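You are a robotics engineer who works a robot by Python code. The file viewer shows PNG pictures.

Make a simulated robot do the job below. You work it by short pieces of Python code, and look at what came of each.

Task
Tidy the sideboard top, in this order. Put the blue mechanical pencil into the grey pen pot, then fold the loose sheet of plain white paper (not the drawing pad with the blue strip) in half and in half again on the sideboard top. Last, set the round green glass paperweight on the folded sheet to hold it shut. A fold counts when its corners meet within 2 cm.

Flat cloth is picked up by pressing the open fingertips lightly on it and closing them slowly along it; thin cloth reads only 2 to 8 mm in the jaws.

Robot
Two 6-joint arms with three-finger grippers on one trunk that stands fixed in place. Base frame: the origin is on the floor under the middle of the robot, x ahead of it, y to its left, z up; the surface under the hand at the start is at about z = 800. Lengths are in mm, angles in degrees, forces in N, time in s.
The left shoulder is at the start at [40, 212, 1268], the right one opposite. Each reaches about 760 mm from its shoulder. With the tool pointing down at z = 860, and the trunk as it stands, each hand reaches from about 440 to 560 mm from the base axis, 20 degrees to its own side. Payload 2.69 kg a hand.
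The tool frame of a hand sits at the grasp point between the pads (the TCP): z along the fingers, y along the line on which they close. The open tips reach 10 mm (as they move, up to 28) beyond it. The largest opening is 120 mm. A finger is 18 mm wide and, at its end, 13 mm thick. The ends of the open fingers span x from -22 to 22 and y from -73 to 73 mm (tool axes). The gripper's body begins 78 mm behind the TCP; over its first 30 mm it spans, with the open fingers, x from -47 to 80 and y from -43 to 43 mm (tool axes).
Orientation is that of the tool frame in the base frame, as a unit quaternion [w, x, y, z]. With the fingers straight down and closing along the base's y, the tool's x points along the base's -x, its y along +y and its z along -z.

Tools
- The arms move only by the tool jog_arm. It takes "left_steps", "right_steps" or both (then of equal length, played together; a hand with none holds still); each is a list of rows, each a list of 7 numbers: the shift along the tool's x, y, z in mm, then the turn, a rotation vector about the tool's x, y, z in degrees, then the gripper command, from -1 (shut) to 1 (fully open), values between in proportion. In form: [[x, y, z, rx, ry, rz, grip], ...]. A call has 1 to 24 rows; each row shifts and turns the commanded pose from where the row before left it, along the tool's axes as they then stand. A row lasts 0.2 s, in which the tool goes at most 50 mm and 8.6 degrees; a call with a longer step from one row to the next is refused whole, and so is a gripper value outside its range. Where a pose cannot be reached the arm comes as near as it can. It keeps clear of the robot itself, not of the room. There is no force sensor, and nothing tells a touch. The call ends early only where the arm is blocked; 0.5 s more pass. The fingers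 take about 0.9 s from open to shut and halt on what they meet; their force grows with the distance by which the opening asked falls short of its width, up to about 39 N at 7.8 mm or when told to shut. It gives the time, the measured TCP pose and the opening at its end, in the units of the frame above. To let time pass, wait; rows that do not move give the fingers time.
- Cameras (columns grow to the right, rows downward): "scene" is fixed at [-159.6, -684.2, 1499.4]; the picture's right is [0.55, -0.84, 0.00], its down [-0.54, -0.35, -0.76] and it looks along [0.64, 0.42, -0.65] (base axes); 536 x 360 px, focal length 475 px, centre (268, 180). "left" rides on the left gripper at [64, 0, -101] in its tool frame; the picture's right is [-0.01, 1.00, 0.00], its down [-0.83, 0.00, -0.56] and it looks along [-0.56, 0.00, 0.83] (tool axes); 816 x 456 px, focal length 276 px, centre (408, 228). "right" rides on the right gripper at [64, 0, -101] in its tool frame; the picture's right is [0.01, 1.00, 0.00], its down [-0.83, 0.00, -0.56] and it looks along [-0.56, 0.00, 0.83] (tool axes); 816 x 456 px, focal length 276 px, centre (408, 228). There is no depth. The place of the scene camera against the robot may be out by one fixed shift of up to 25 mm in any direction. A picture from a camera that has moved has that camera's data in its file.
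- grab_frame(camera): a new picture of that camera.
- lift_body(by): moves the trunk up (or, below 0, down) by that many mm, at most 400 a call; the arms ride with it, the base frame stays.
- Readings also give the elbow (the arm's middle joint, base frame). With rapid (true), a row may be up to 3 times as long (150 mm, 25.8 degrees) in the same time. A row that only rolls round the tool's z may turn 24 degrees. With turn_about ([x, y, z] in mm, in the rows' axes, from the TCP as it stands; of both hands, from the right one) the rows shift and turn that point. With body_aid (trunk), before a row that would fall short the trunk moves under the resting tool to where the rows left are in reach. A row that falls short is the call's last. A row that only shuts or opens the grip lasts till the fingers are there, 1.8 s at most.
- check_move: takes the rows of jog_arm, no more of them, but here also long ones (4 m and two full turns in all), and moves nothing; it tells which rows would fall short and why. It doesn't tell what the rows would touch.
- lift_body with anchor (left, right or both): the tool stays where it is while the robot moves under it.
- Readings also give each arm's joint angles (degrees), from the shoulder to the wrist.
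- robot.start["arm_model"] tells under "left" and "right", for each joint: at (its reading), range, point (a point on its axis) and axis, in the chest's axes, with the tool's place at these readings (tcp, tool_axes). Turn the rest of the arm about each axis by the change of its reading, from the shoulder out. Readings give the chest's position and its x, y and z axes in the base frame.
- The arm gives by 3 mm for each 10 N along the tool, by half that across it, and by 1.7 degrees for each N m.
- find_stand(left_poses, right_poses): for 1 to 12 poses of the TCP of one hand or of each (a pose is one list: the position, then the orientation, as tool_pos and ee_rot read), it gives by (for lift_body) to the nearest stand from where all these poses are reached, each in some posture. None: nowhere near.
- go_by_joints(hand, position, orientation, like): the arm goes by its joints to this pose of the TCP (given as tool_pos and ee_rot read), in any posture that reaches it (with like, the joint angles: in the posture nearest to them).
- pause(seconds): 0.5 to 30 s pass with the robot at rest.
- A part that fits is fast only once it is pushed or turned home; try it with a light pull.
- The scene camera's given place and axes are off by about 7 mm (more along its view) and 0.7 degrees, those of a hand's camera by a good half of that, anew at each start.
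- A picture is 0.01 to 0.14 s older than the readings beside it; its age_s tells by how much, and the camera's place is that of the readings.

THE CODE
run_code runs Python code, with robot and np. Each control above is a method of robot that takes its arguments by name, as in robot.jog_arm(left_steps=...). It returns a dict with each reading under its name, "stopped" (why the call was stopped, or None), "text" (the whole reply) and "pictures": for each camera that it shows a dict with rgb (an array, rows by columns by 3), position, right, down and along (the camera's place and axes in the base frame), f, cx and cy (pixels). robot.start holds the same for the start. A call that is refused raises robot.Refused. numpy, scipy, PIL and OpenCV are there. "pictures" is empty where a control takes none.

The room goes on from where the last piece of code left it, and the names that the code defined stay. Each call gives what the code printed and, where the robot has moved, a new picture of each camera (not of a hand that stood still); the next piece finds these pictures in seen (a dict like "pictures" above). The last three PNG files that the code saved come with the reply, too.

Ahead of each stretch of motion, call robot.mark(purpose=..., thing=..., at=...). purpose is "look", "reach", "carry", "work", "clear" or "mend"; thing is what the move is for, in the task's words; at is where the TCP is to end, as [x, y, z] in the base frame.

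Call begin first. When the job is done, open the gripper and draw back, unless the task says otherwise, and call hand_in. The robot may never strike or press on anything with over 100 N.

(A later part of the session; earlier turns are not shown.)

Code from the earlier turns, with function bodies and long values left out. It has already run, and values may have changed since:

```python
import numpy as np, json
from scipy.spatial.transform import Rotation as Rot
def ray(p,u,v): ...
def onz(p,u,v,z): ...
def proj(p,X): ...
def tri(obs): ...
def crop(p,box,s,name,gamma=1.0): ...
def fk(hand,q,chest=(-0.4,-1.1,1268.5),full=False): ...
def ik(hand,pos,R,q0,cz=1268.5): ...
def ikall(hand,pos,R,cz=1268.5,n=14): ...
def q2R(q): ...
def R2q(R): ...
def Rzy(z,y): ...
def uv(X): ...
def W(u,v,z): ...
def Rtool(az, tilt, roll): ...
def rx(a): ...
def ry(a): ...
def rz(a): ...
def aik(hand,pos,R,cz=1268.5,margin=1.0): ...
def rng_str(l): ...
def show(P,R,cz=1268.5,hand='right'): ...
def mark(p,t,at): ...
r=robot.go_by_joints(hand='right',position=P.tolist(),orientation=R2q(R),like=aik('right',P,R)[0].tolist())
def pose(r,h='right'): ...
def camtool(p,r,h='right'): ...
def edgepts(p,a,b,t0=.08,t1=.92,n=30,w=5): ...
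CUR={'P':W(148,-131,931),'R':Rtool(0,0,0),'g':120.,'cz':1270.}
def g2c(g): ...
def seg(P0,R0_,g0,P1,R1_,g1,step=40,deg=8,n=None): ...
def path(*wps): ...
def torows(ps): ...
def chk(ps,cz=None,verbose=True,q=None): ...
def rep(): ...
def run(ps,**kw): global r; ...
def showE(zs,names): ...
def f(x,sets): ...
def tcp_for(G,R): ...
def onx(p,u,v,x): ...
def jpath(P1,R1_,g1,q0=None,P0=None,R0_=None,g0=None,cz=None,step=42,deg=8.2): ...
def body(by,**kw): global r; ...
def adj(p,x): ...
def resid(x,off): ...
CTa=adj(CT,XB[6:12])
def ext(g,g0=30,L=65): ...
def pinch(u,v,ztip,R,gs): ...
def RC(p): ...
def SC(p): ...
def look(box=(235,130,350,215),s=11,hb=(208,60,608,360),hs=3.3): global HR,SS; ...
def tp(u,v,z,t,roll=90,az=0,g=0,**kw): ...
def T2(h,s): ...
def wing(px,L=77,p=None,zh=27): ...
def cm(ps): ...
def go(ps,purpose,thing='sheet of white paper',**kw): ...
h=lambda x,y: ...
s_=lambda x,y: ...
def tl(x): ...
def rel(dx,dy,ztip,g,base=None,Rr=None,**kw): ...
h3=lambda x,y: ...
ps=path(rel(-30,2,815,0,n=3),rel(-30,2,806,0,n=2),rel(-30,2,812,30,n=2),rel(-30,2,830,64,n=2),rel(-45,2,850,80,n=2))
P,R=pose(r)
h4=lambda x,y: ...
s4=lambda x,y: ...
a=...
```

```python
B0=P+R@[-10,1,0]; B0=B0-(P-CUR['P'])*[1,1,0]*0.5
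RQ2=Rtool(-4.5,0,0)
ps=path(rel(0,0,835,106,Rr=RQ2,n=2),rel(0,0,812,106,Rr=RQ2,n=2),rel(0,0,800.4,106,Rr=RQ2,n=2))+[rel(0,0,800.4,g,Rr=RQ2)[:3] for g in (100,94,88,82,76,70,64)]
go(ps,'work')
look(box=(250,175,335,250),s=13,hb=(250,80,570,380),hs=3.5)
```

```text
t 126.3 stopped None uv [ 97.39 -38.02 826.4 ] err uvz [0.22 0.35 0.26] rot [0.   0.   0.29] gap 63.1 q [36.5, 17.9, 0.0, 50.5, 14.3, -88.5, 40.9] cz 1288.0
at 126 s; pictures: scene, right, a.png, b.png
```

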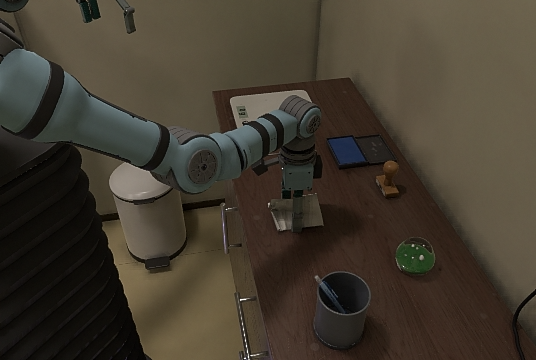

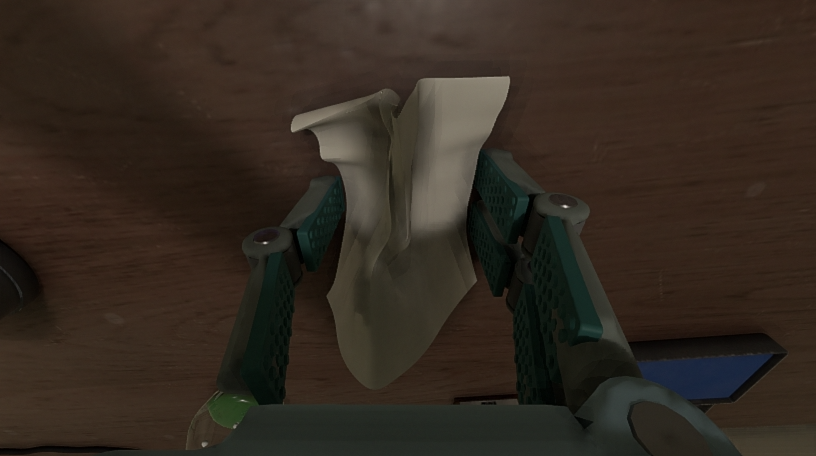

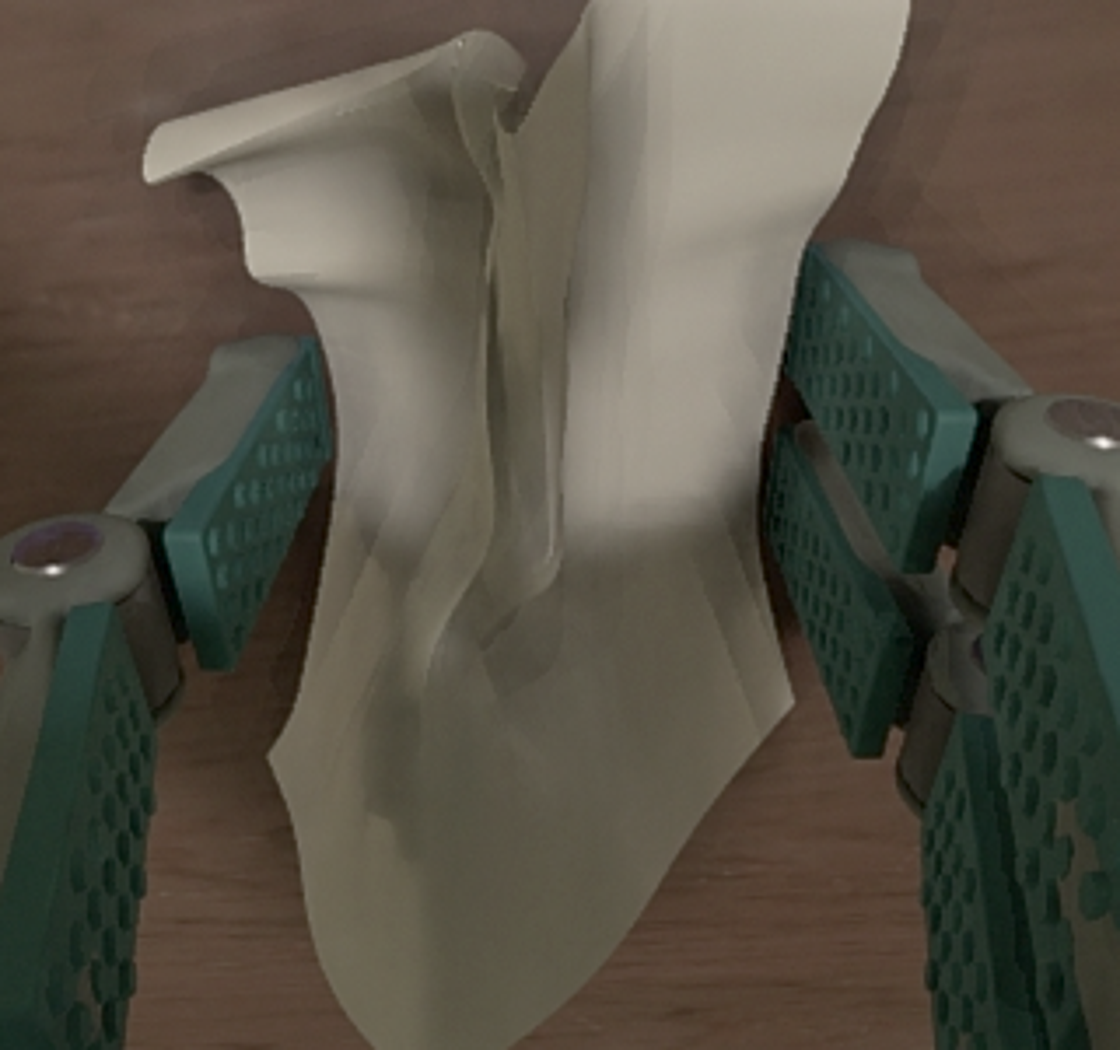

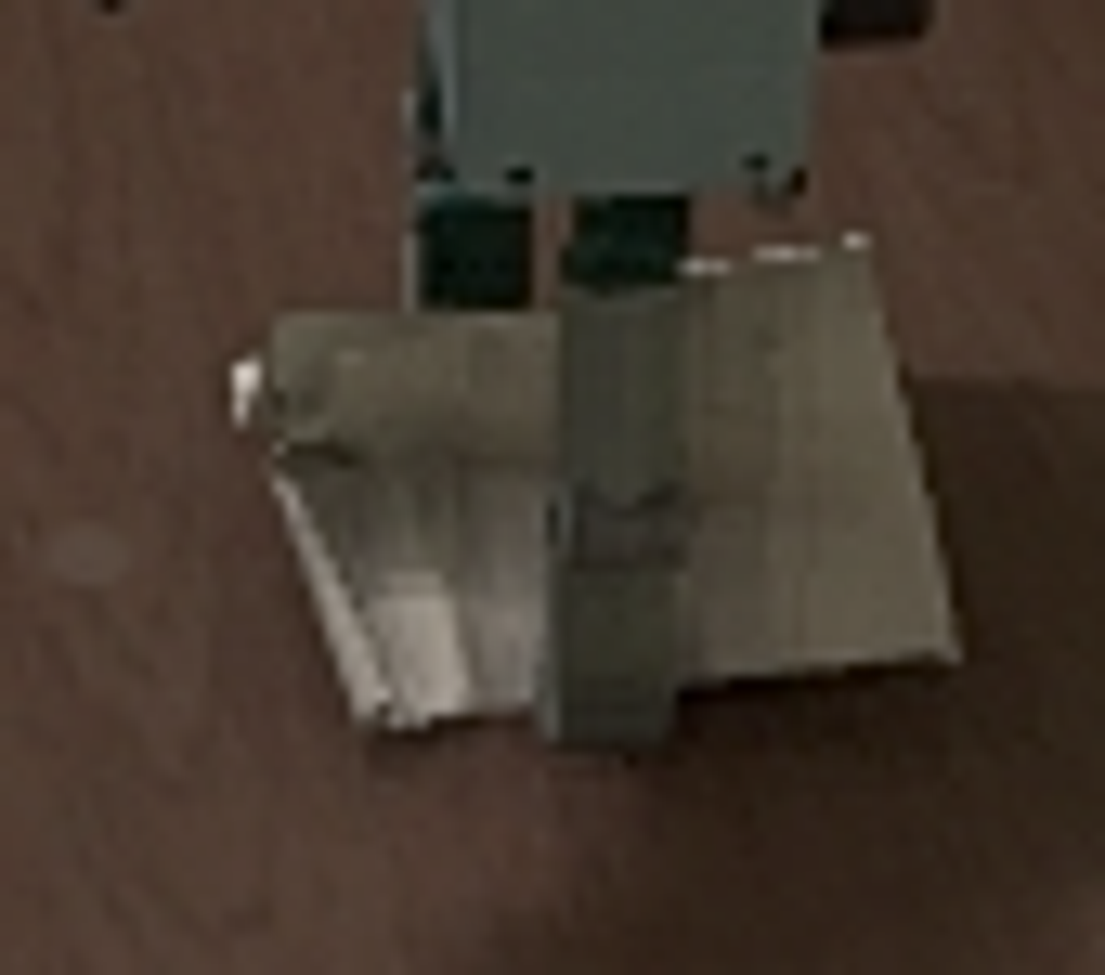

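```python
ps=[rel(0,0,801,g,Rr=RQ2)[:3] for g in (58,52,46,40,34,28,22)]
go(ps,'work')
look(box=(250,175,335,250),s=13,hb=(250,40,570,410),hs=2.9)
```

```text
t 147.4 stopped None uv [ 97.41 -39.79 828.1 ] err uvz [ 0.25 -1.41 -0.78] rot [-0.04  0.11  0.29] gap 21.0 q [36.4, 18.0, 0.0, 51.5, 14.4, -89.3, 41.2] cz 1288.4
at 147 s; pictures: scene, right, a.png, b.png
```

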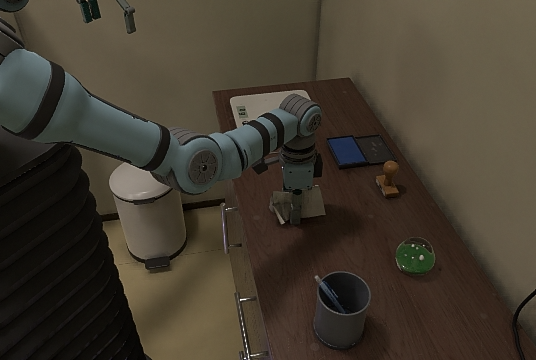

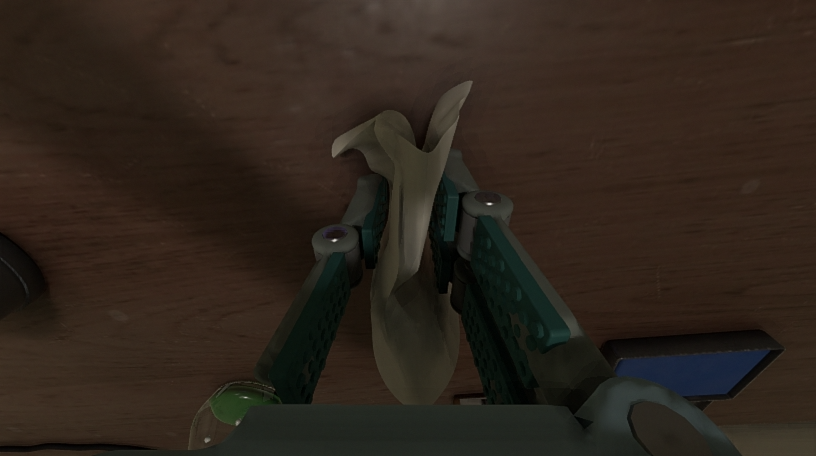

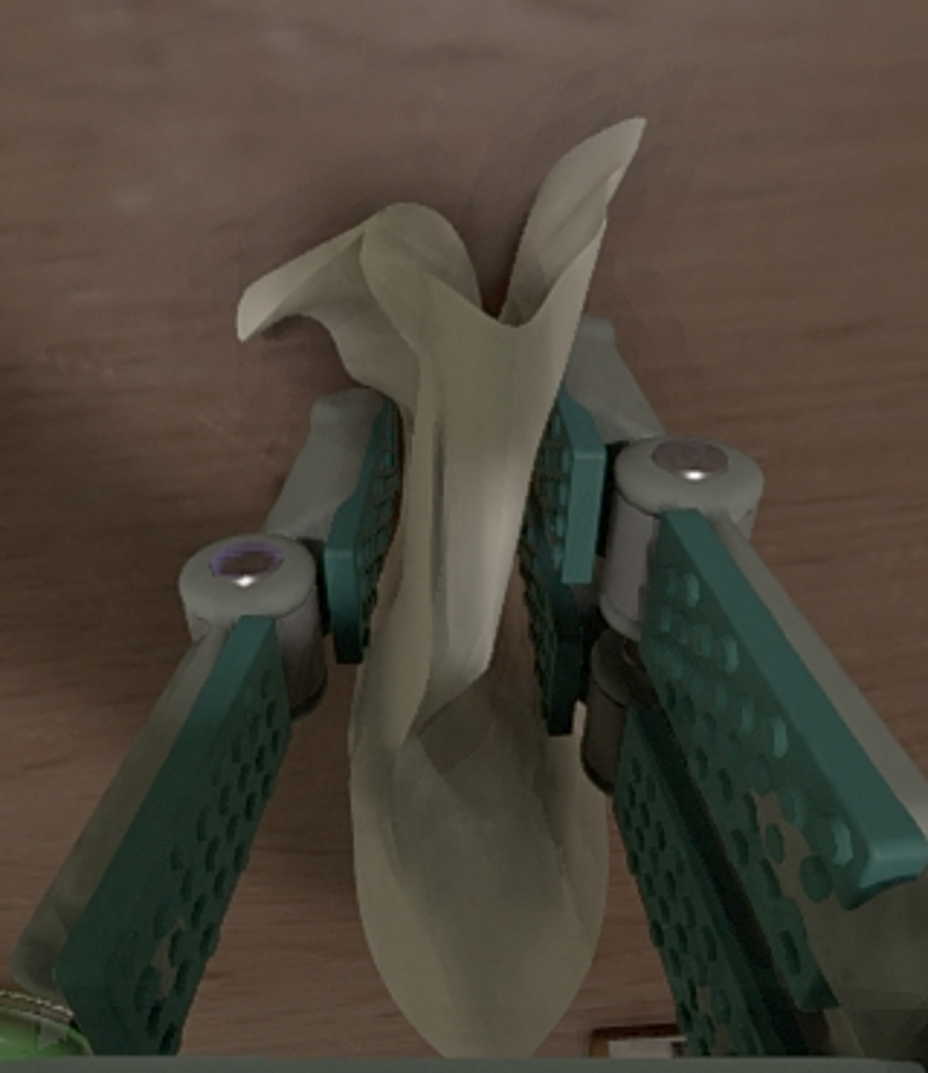

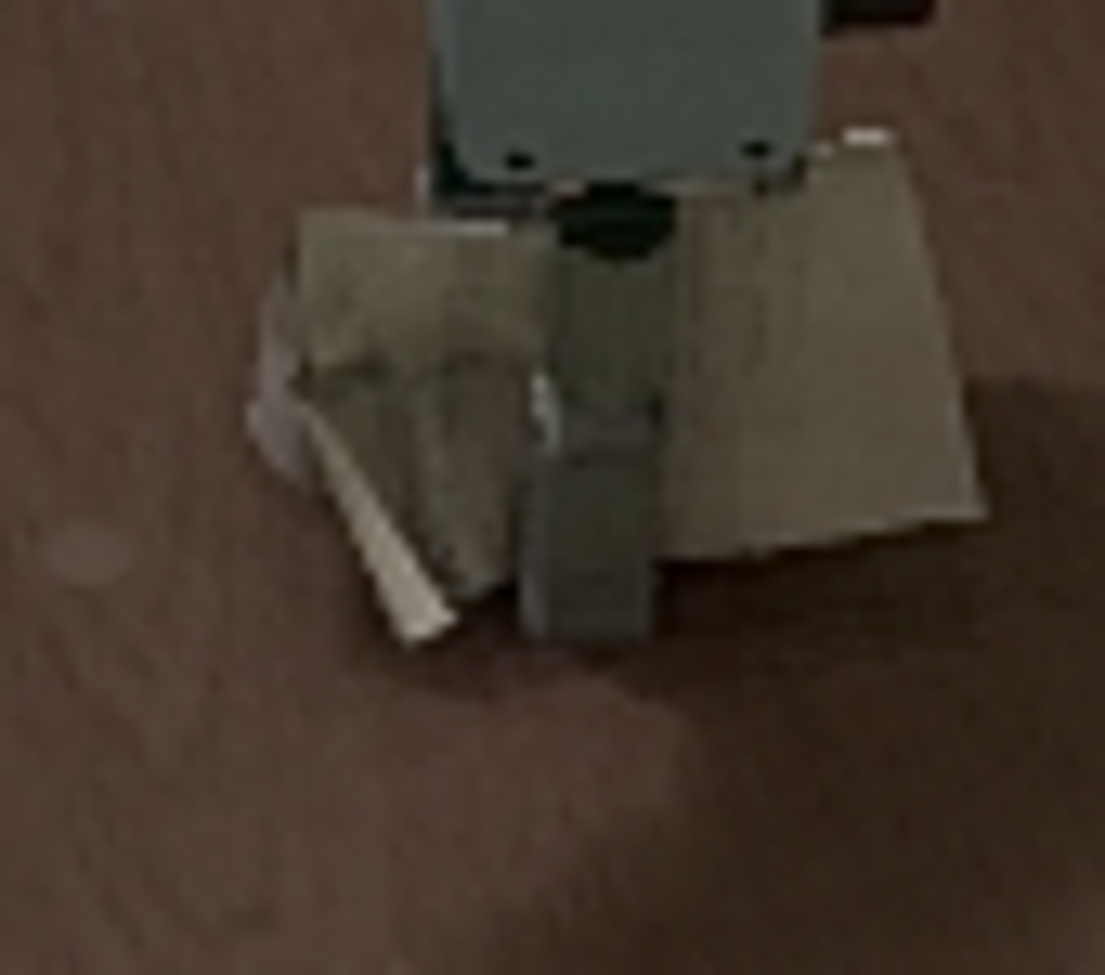

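```python
ps=[rel(0,0,802+i*0.9,g,Rr=RQ2)[:3] for i,g in enumerate((17,12,7,0))]+[rel(0,0,806,0,Rr=RQ2)[:3]]
go(ps,'work')
look(box=(250,175,335,250),s=13,hb=(250,40,570,410),hs=2.9)
```

```text
t 149.7 stopped None uv [ 99.71 -39.03 831.6 ] err uvz [ 2.54 -0.66 -0.65] rot [0.06 0.15 0.29] gap 1.3 q [36.4, 18.2, 0.0, 52.0, 14.7, -89.7, 41.1] cz 1288.4
at 150 s; pictures: scene, right, a.png, b.png
```

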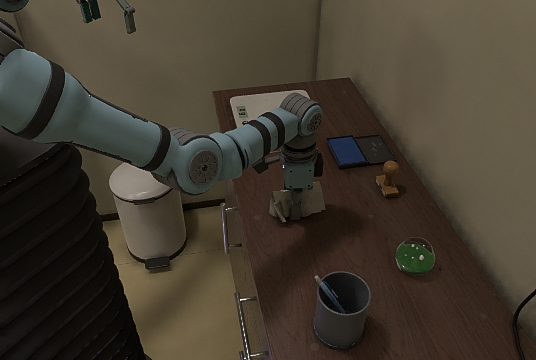

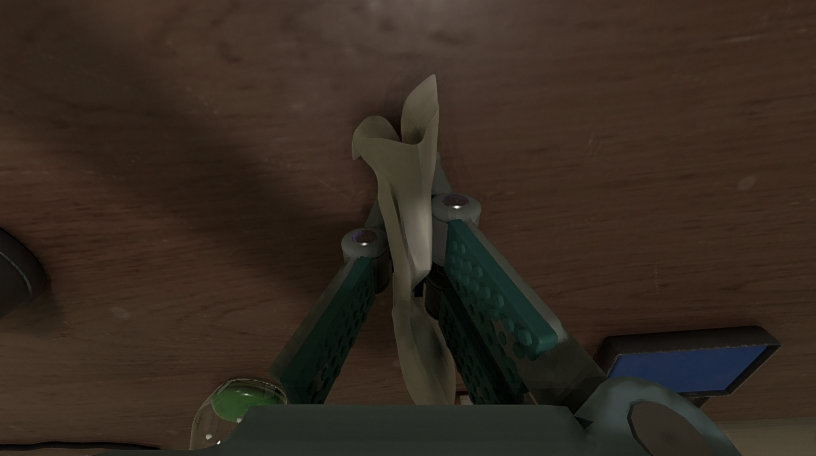

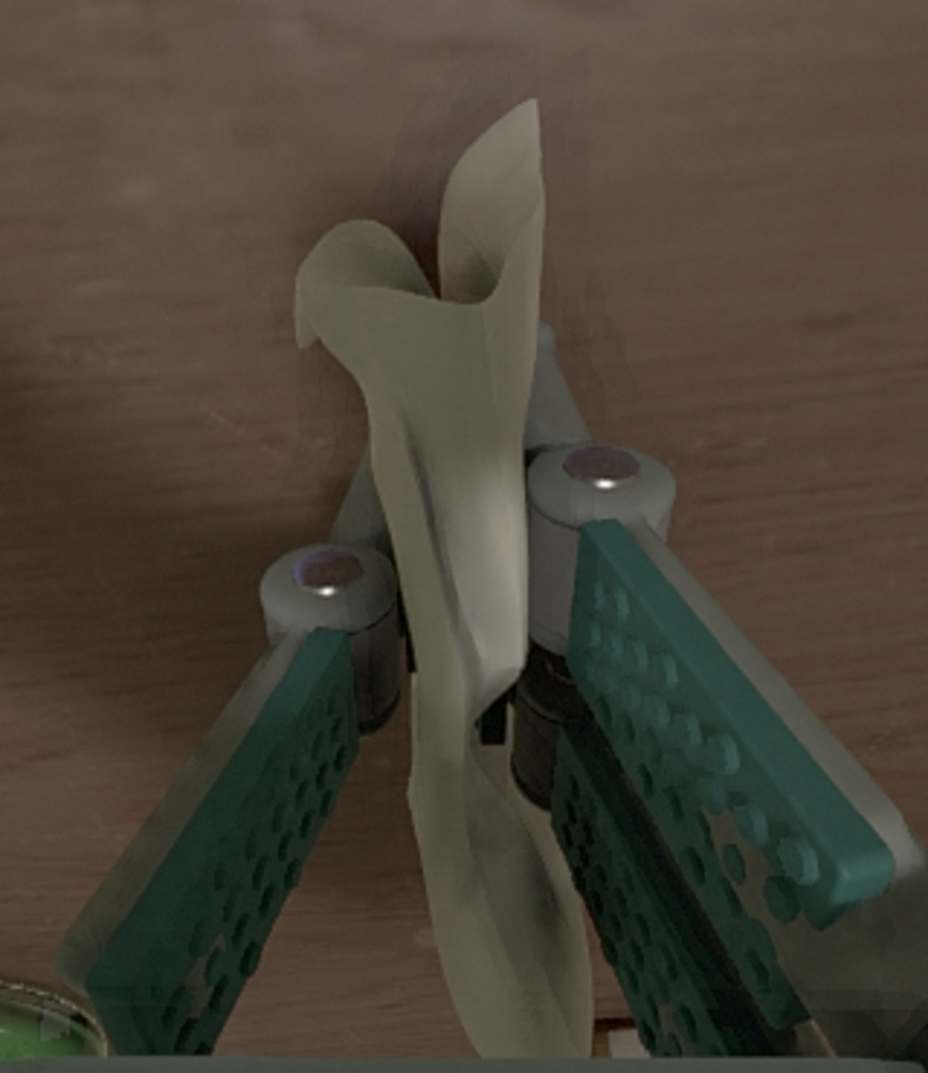

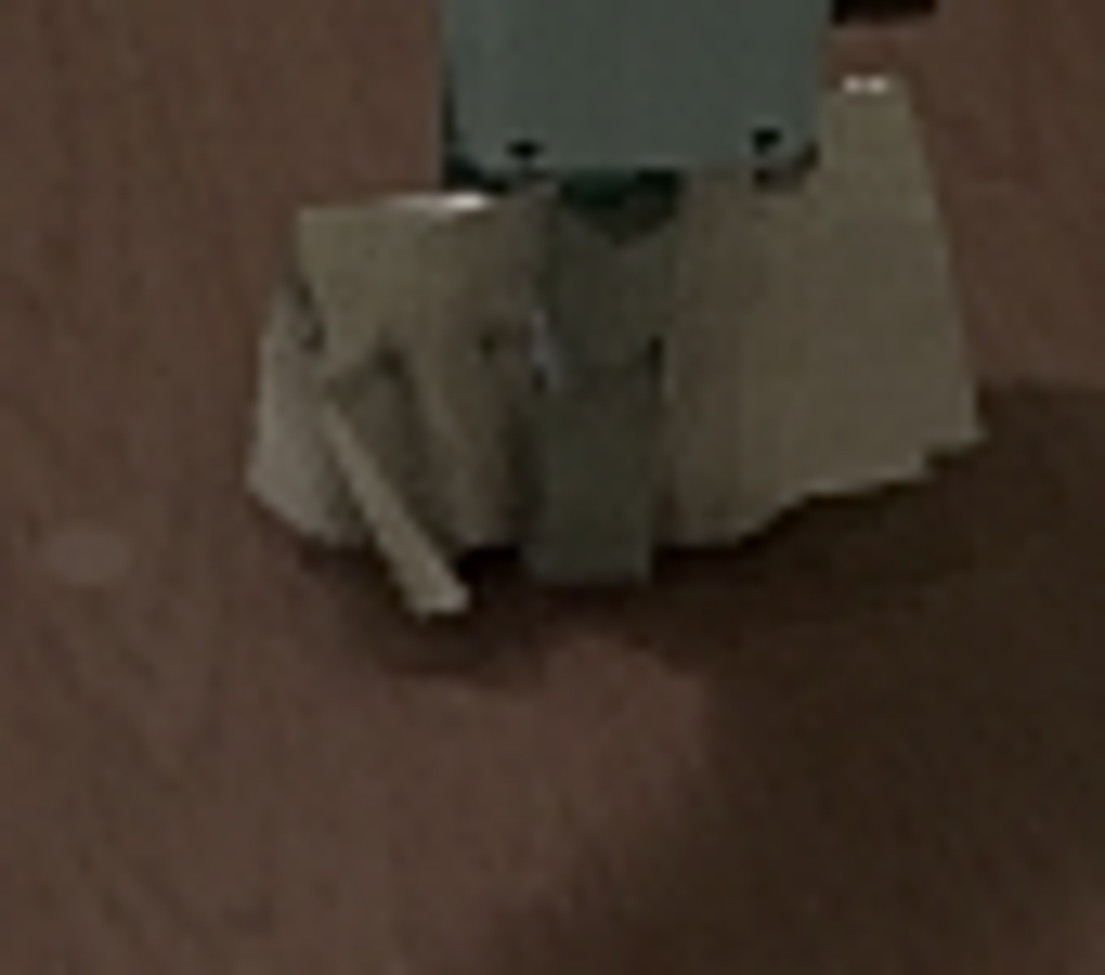

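```python
ps=path(rel(0,0,803,0,Rr=RQ2,n=1),rel(0,0,804,30,Rr=RQ2,n=2),rel(0,0,808,62,Rr=RQ2,n=2),rel(-12,0,846,62,Rr=RQ2,n=3))
go(ps,'reach')
look(box=(250,175,335,250),s=13,hb=(250,40,570,410),hs=2.9)
```

```text
t 155.6 stopped None uv [109.43 -39.3  872.5 ] err uvz [0.3  0.02 0.5 ] rot [-0.04  0.11  0.19] gap 62.1 q [38.6, 20.0, 0.0, 57.3, 15.6, -97.4, 41.5] cz 1288.4
at 156 s; pictures: scene, right, a.png, b.png
```

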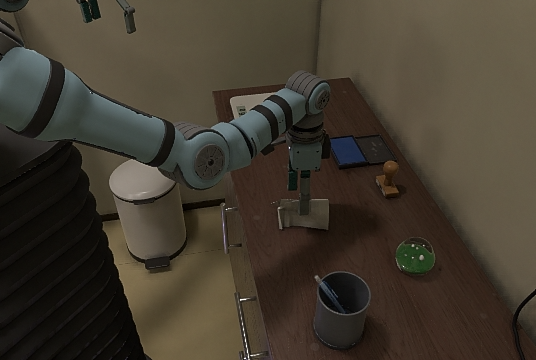

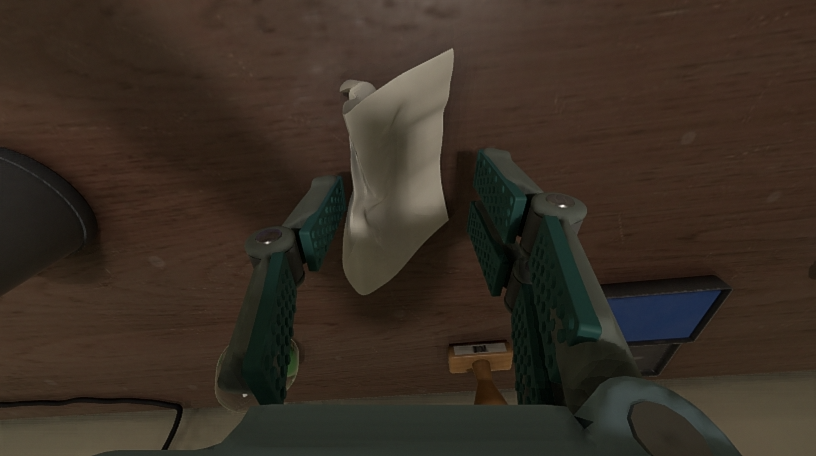

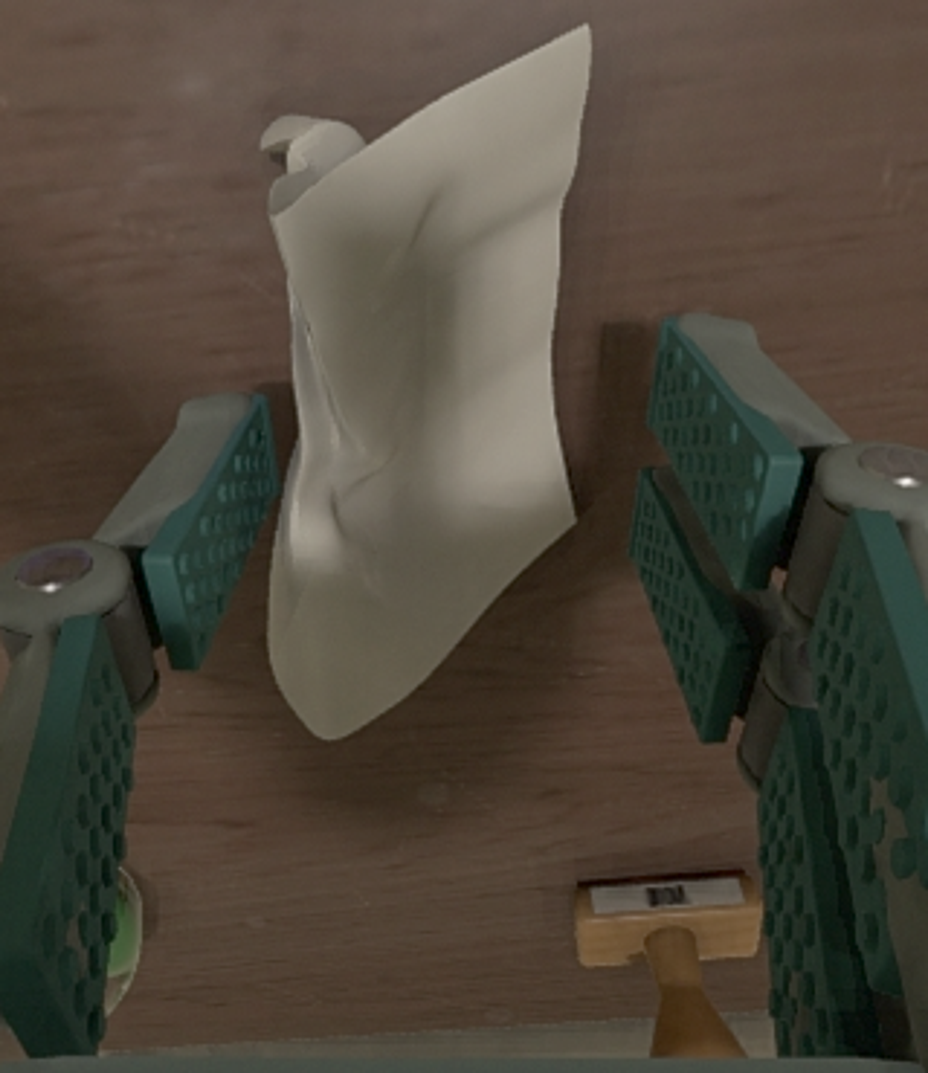

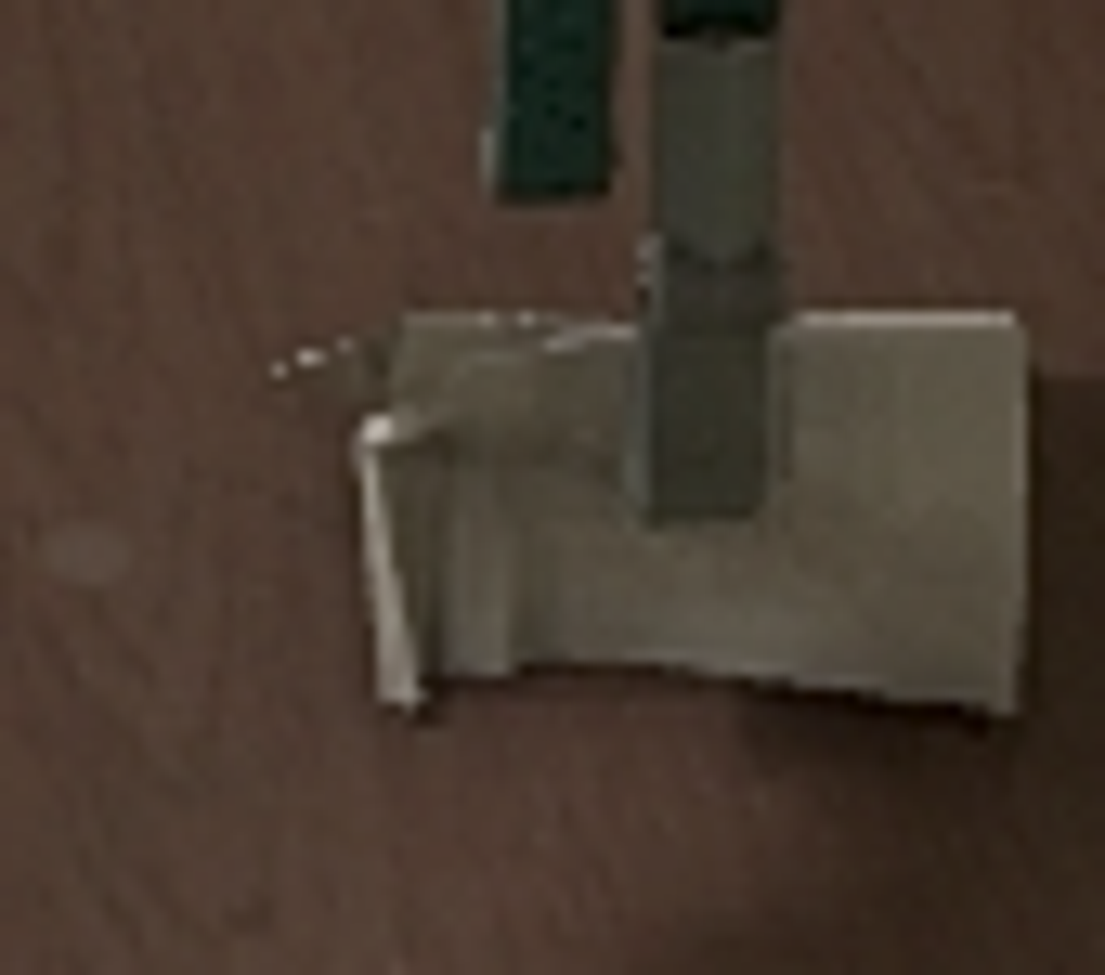

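```python
P,R=pose(r)
h5=lambda x,y:(250+x/2.9,40+y/2.9)
for n,hh,ss in [('ridge open',(330,740),(1020,320)),('ridge crease',(272,215),(405,315)),('crease+',(588,25),(275,372)),('crease-',(263,150),(420,703))]:
    a=T2(h5(*hh),s4(*ss));print(n,a,tl(a[0]))
for q in [(577,520),(553,350),(565,195)]:
    print(q,[tl(uv(onz(RC(HR),*h5(*q),z))) for z in (802,812)])
for q in [(1015,715),(800,680),(600,665),(450,680)]:
    print(q,[tl(uv(onz(SC(SS),*s4(*q),z))) for z in (802,812)])
```

```text
ridge open (array([155.48, -67.78, 871.96]), [1.2, 1.2]) [-48.07 -24.93   0.47]
ridge crease (array([ 63.76, -58.45, 878.48]), [0.6, 0.6]) [ 44.11 -22.53  -5.89]
crease+ (array([ 50.5 , -16.97, 830.39]), [1.5, 1.5]) [60.36 17.88 42.2 ]
crease- (array([ 64.77, -73.37, 810.98]), [0.7, 0.7]) [ 41.85 -37.27  61.62]
(577, 520) [array([-43.22,  28.39,  70.4 ]), array([-36.99,  26.61,  60.41])]
(553, 350) [array([ 1.16, 19.53, 70.49]), array([ 4.8 , 18.27, 60.49])]
(565, 195) [array([33.13, 19.91, 70.54]), array([34.9 , 18.63, 60.55])]
(1015, 715) [array([-51.83, -38.48,  70.44]), array([-49.26, -47.82,  60.45])]
(800, 680) [array([-19.68, -28.43,  70.49]), array([-17.57, -37.91,  60.5 ])]
(600, 665) [array([ 11.04, -22.75,  70.54]), array([ 12.71, -32.32,  60.55])]
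(450, 680) [array([ 34.8 , -24.13,  70.58]), array([ 36.13, -33.67,  60.59])]
at 156 s; pictures: none, as the robot has not moved
```

```python
def avg(c,n=4): return np.mean([robot.grab_frame(camera=c)['pictures'][c]['rgb'].astype(float) for _ in range(n)],0)
def stretch(a,box,s,name,lo=10,hi=170,gm=0.7):
    a=np.clip((a-lo)/(hi-lo),0,1)*255; crop(a,box,s,name,gm)
stretch(avg('right'),(315,35,495,310),4.3,'a.png')
stretch(avg('scene'),(262,185,340,245),16,'b.png',hi=130)
```

```text
at 156 s; pictures: a.png, b.png
```

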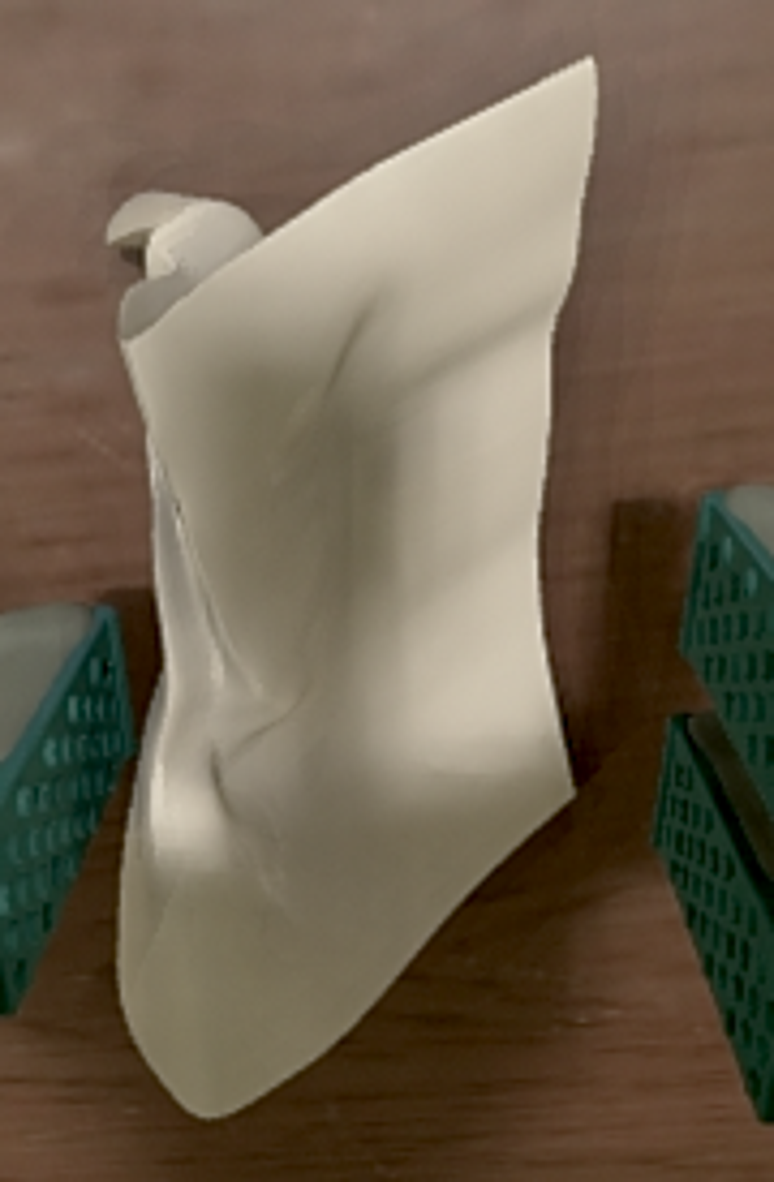

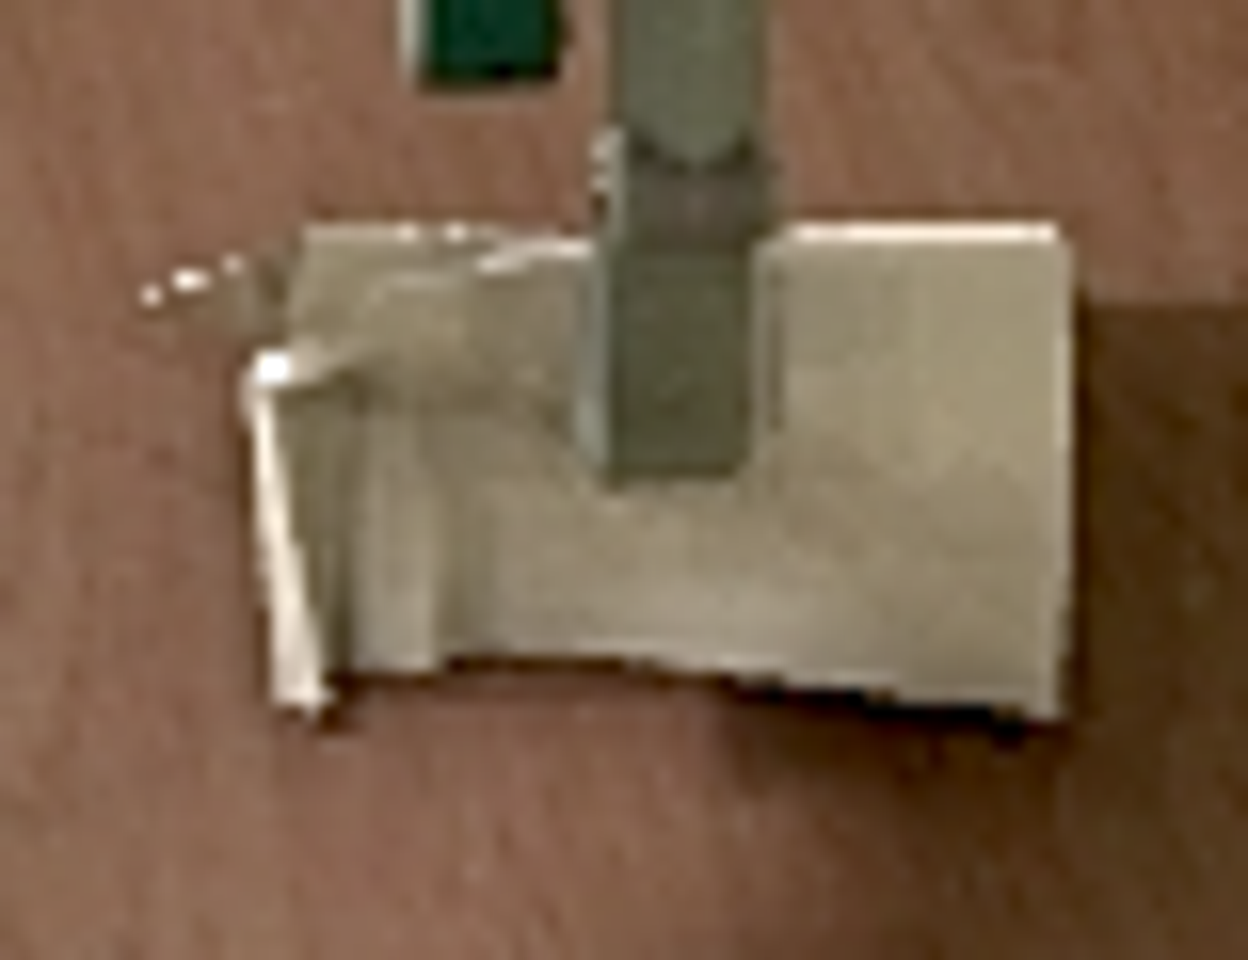

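```python
Pb,Rb=pose(r)
def at(x,y,z): X=Pb+RQ2@[x,y,0]; X[2]=z; return X
RT=RQ2@Rot.from_euler('x',-21,degrees=True).as_matrix(); print(RQ2.T@RT[:,2])
Tc=at(19,-13,843)
ps=path((Tc-RT[:,2]*ext(54),RT,54,dict(n=4)))
print(chk(ps,verbose=False))
go(ps,'reach')
look(box=(250,175,335,250),s=13,hb=(250,40,570,410),hs=2.9)
```

```text
[0.   0.36 0.93]
True
t 157.3 stopped None uv [ 89.92 -62.91 868.2 ] err uvz [ 1.21 -2.54  0.1 ] rot [-0.15 -0.13  0.13] gap 53.5 q [17.1, 33.5, 0.0, 79.7, 46.5, -83.1, 46.9] cz 1288.4
at 157 s; pictures: scene, right, a.png, b.png
```

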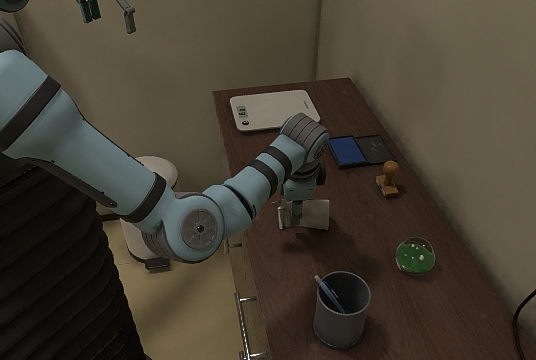

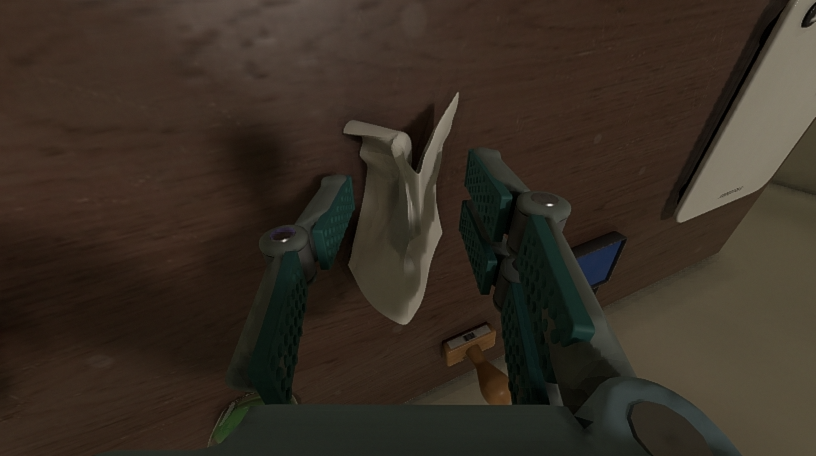

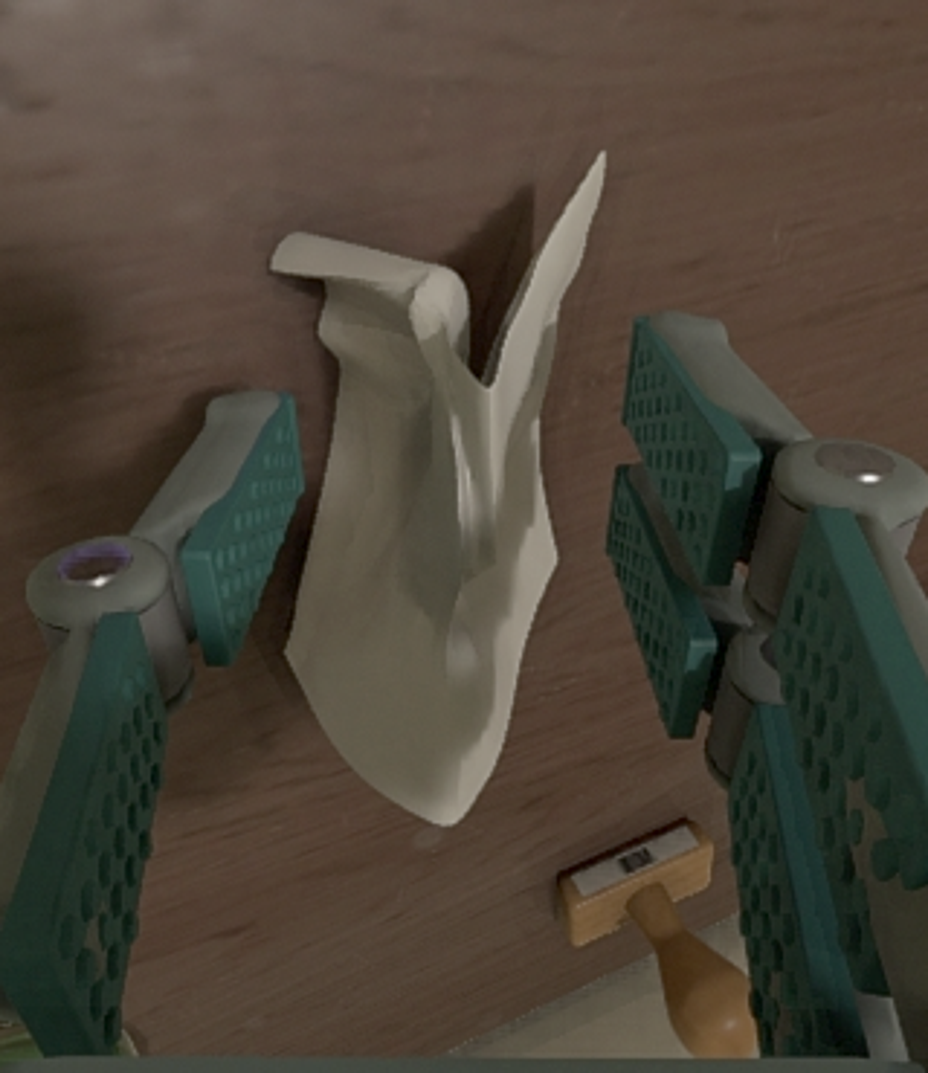

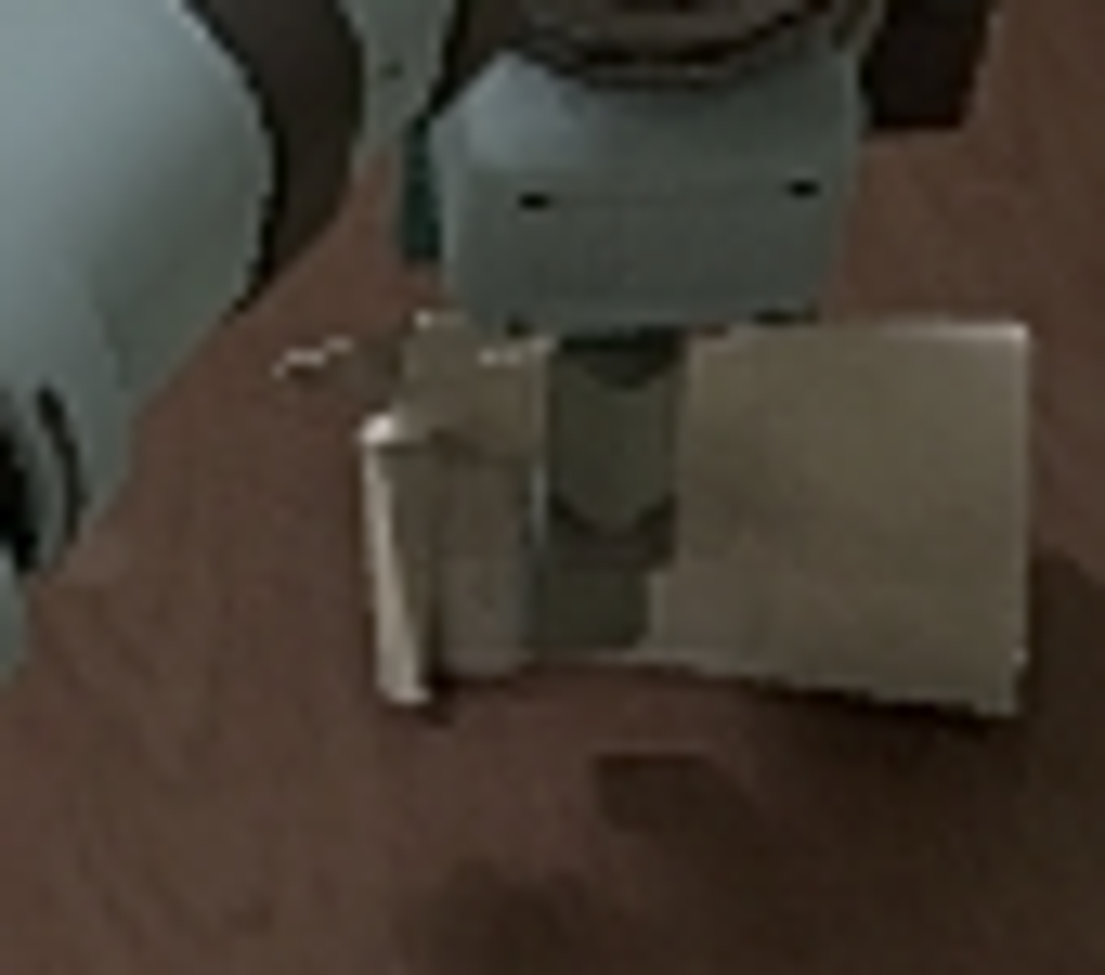

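```python
def camat(P,R): return dict(CTa,position=P+R@CTa['position'],right=R@CTa['right'],down=R@CTa['down'],along=R@CTa['along'])
Hprev=camat(Pb,Rb); P,R=pose(r); Hn=RC(HR)
for n,a,b,c in [('crease+',(588,25),(604,152),(275,372)),('open+',(577,520),(557,560),None),('ridge open',(330,740),(450,825),(1020,320)),('ridge crease',(272,215),(488,386),(405,315)),('crease-',(263,150),(271,268),(420,703)),('open-',None,(286,652),(1015,715)),('kink',(288,160),(420,325),(378,432)),('wrinkle',None,(320,330),(505,675)),('+30',(565,195),(557,318),None)]:
    obs=[(Hn,*h5(*b))]+([(Hprev,*h5(*a))] if a else [])+([(SC(SS),*s4(*c))] if c else [])
    X,e=tri(obs);print(n,uv(X),e,R.T@(X-P))
stretch(avg('right'),(325,75,485,335),4.3,'a.png')
```

```text
crease+ [ 50.97 -14.61 827.04] [1.3, 0.8, 1.7] [42.62 27.61 54.46]
open+ [155.82 -12.31 802.14] [0.5, 0.5] [-61.7   28.27  81.63]
ridge open [156.51 -67.31 870.32] [2.5, 1.2, 1.7] [-66.74   1.35  -1.58]
ridge crease [ 64.77 -57.48 876.15] [1.7, 0.9, 1.1] [25.47  6.12 -6.24]
crease- [ 65.24 -72.49 808.82] [1.9, 1.1, 1.0] [ 24.02 -31.81  51.37]
open- [154.94 -88.99 809.08] [1.0, 1.0] [-66.68 -40.77  47.9 ]
kink [ 61.93 -59.11 854.97] [2.1, 1.2, 1.3] [28.23 -3.14 12.89]
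wrinkle [ 79.12 -66.77 807.44] [1.2, 1.2] [ 10.62 -25.99  55.09]
+30 [ 79.2  -18.   816.17] [3.3, 3.3] [14.24 22.57 64.25]
at 157 s; pictures: a.png
```

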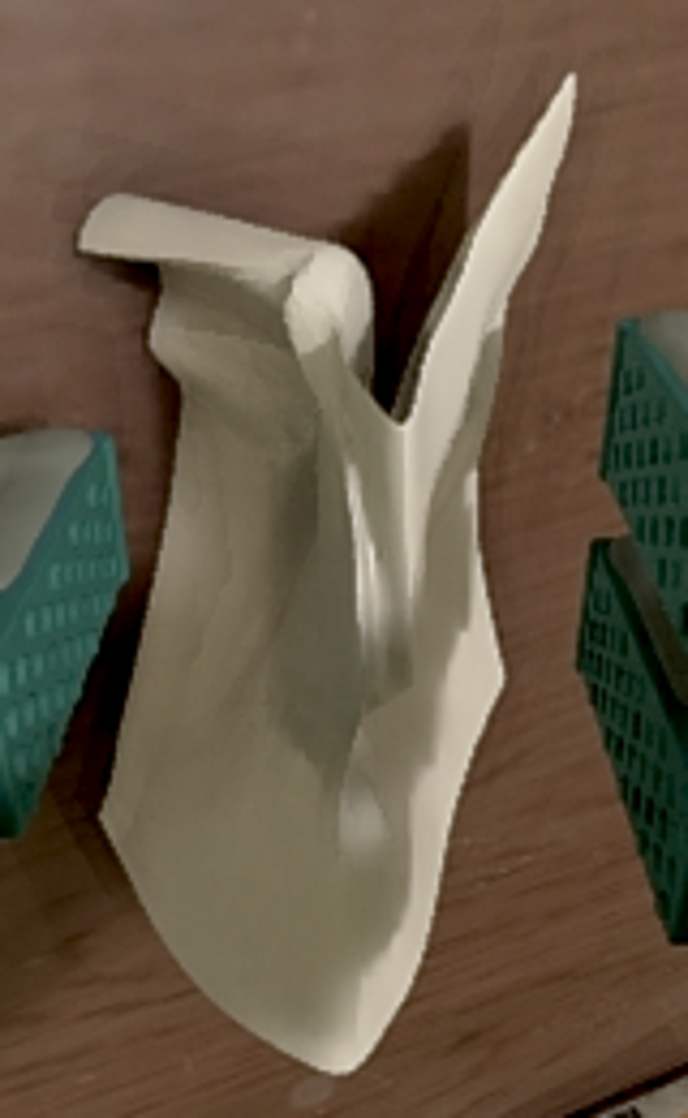

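```python
def Rlean(d,base=None): return (RQ2 if base is None else base)@Rot.from_euler('x',-d,degrees=True).as_matrix()
def tipat(u,v,z,Rr,g,**kw): return (W(u,v,z)-Rr[:,2]*ext(g),Rr,g,kw)
RT=Rlean(7)
ps=path(tipat(85,-47,841,RT,46,n=2),tipat(85,-48,842,RT,18,n=5))
go(ps,'work')
look(box=(250,175,335,250),s=13,hb=(250,40,570,410),hs=2.9)
```

```text
t 159.8 stopped None uv [ 85.36 -52.89 869.5 ] err uvz [ 0.62 -1.52 -0.02] rot [0.16 0.31 0.06] gap 17.4 q [26.8, 24.6, 0.0, 74.3, 27.6, -97.4, 46.7] cz 1288.4
at 160 s; pictures: scene, right, a.png, b.png
```

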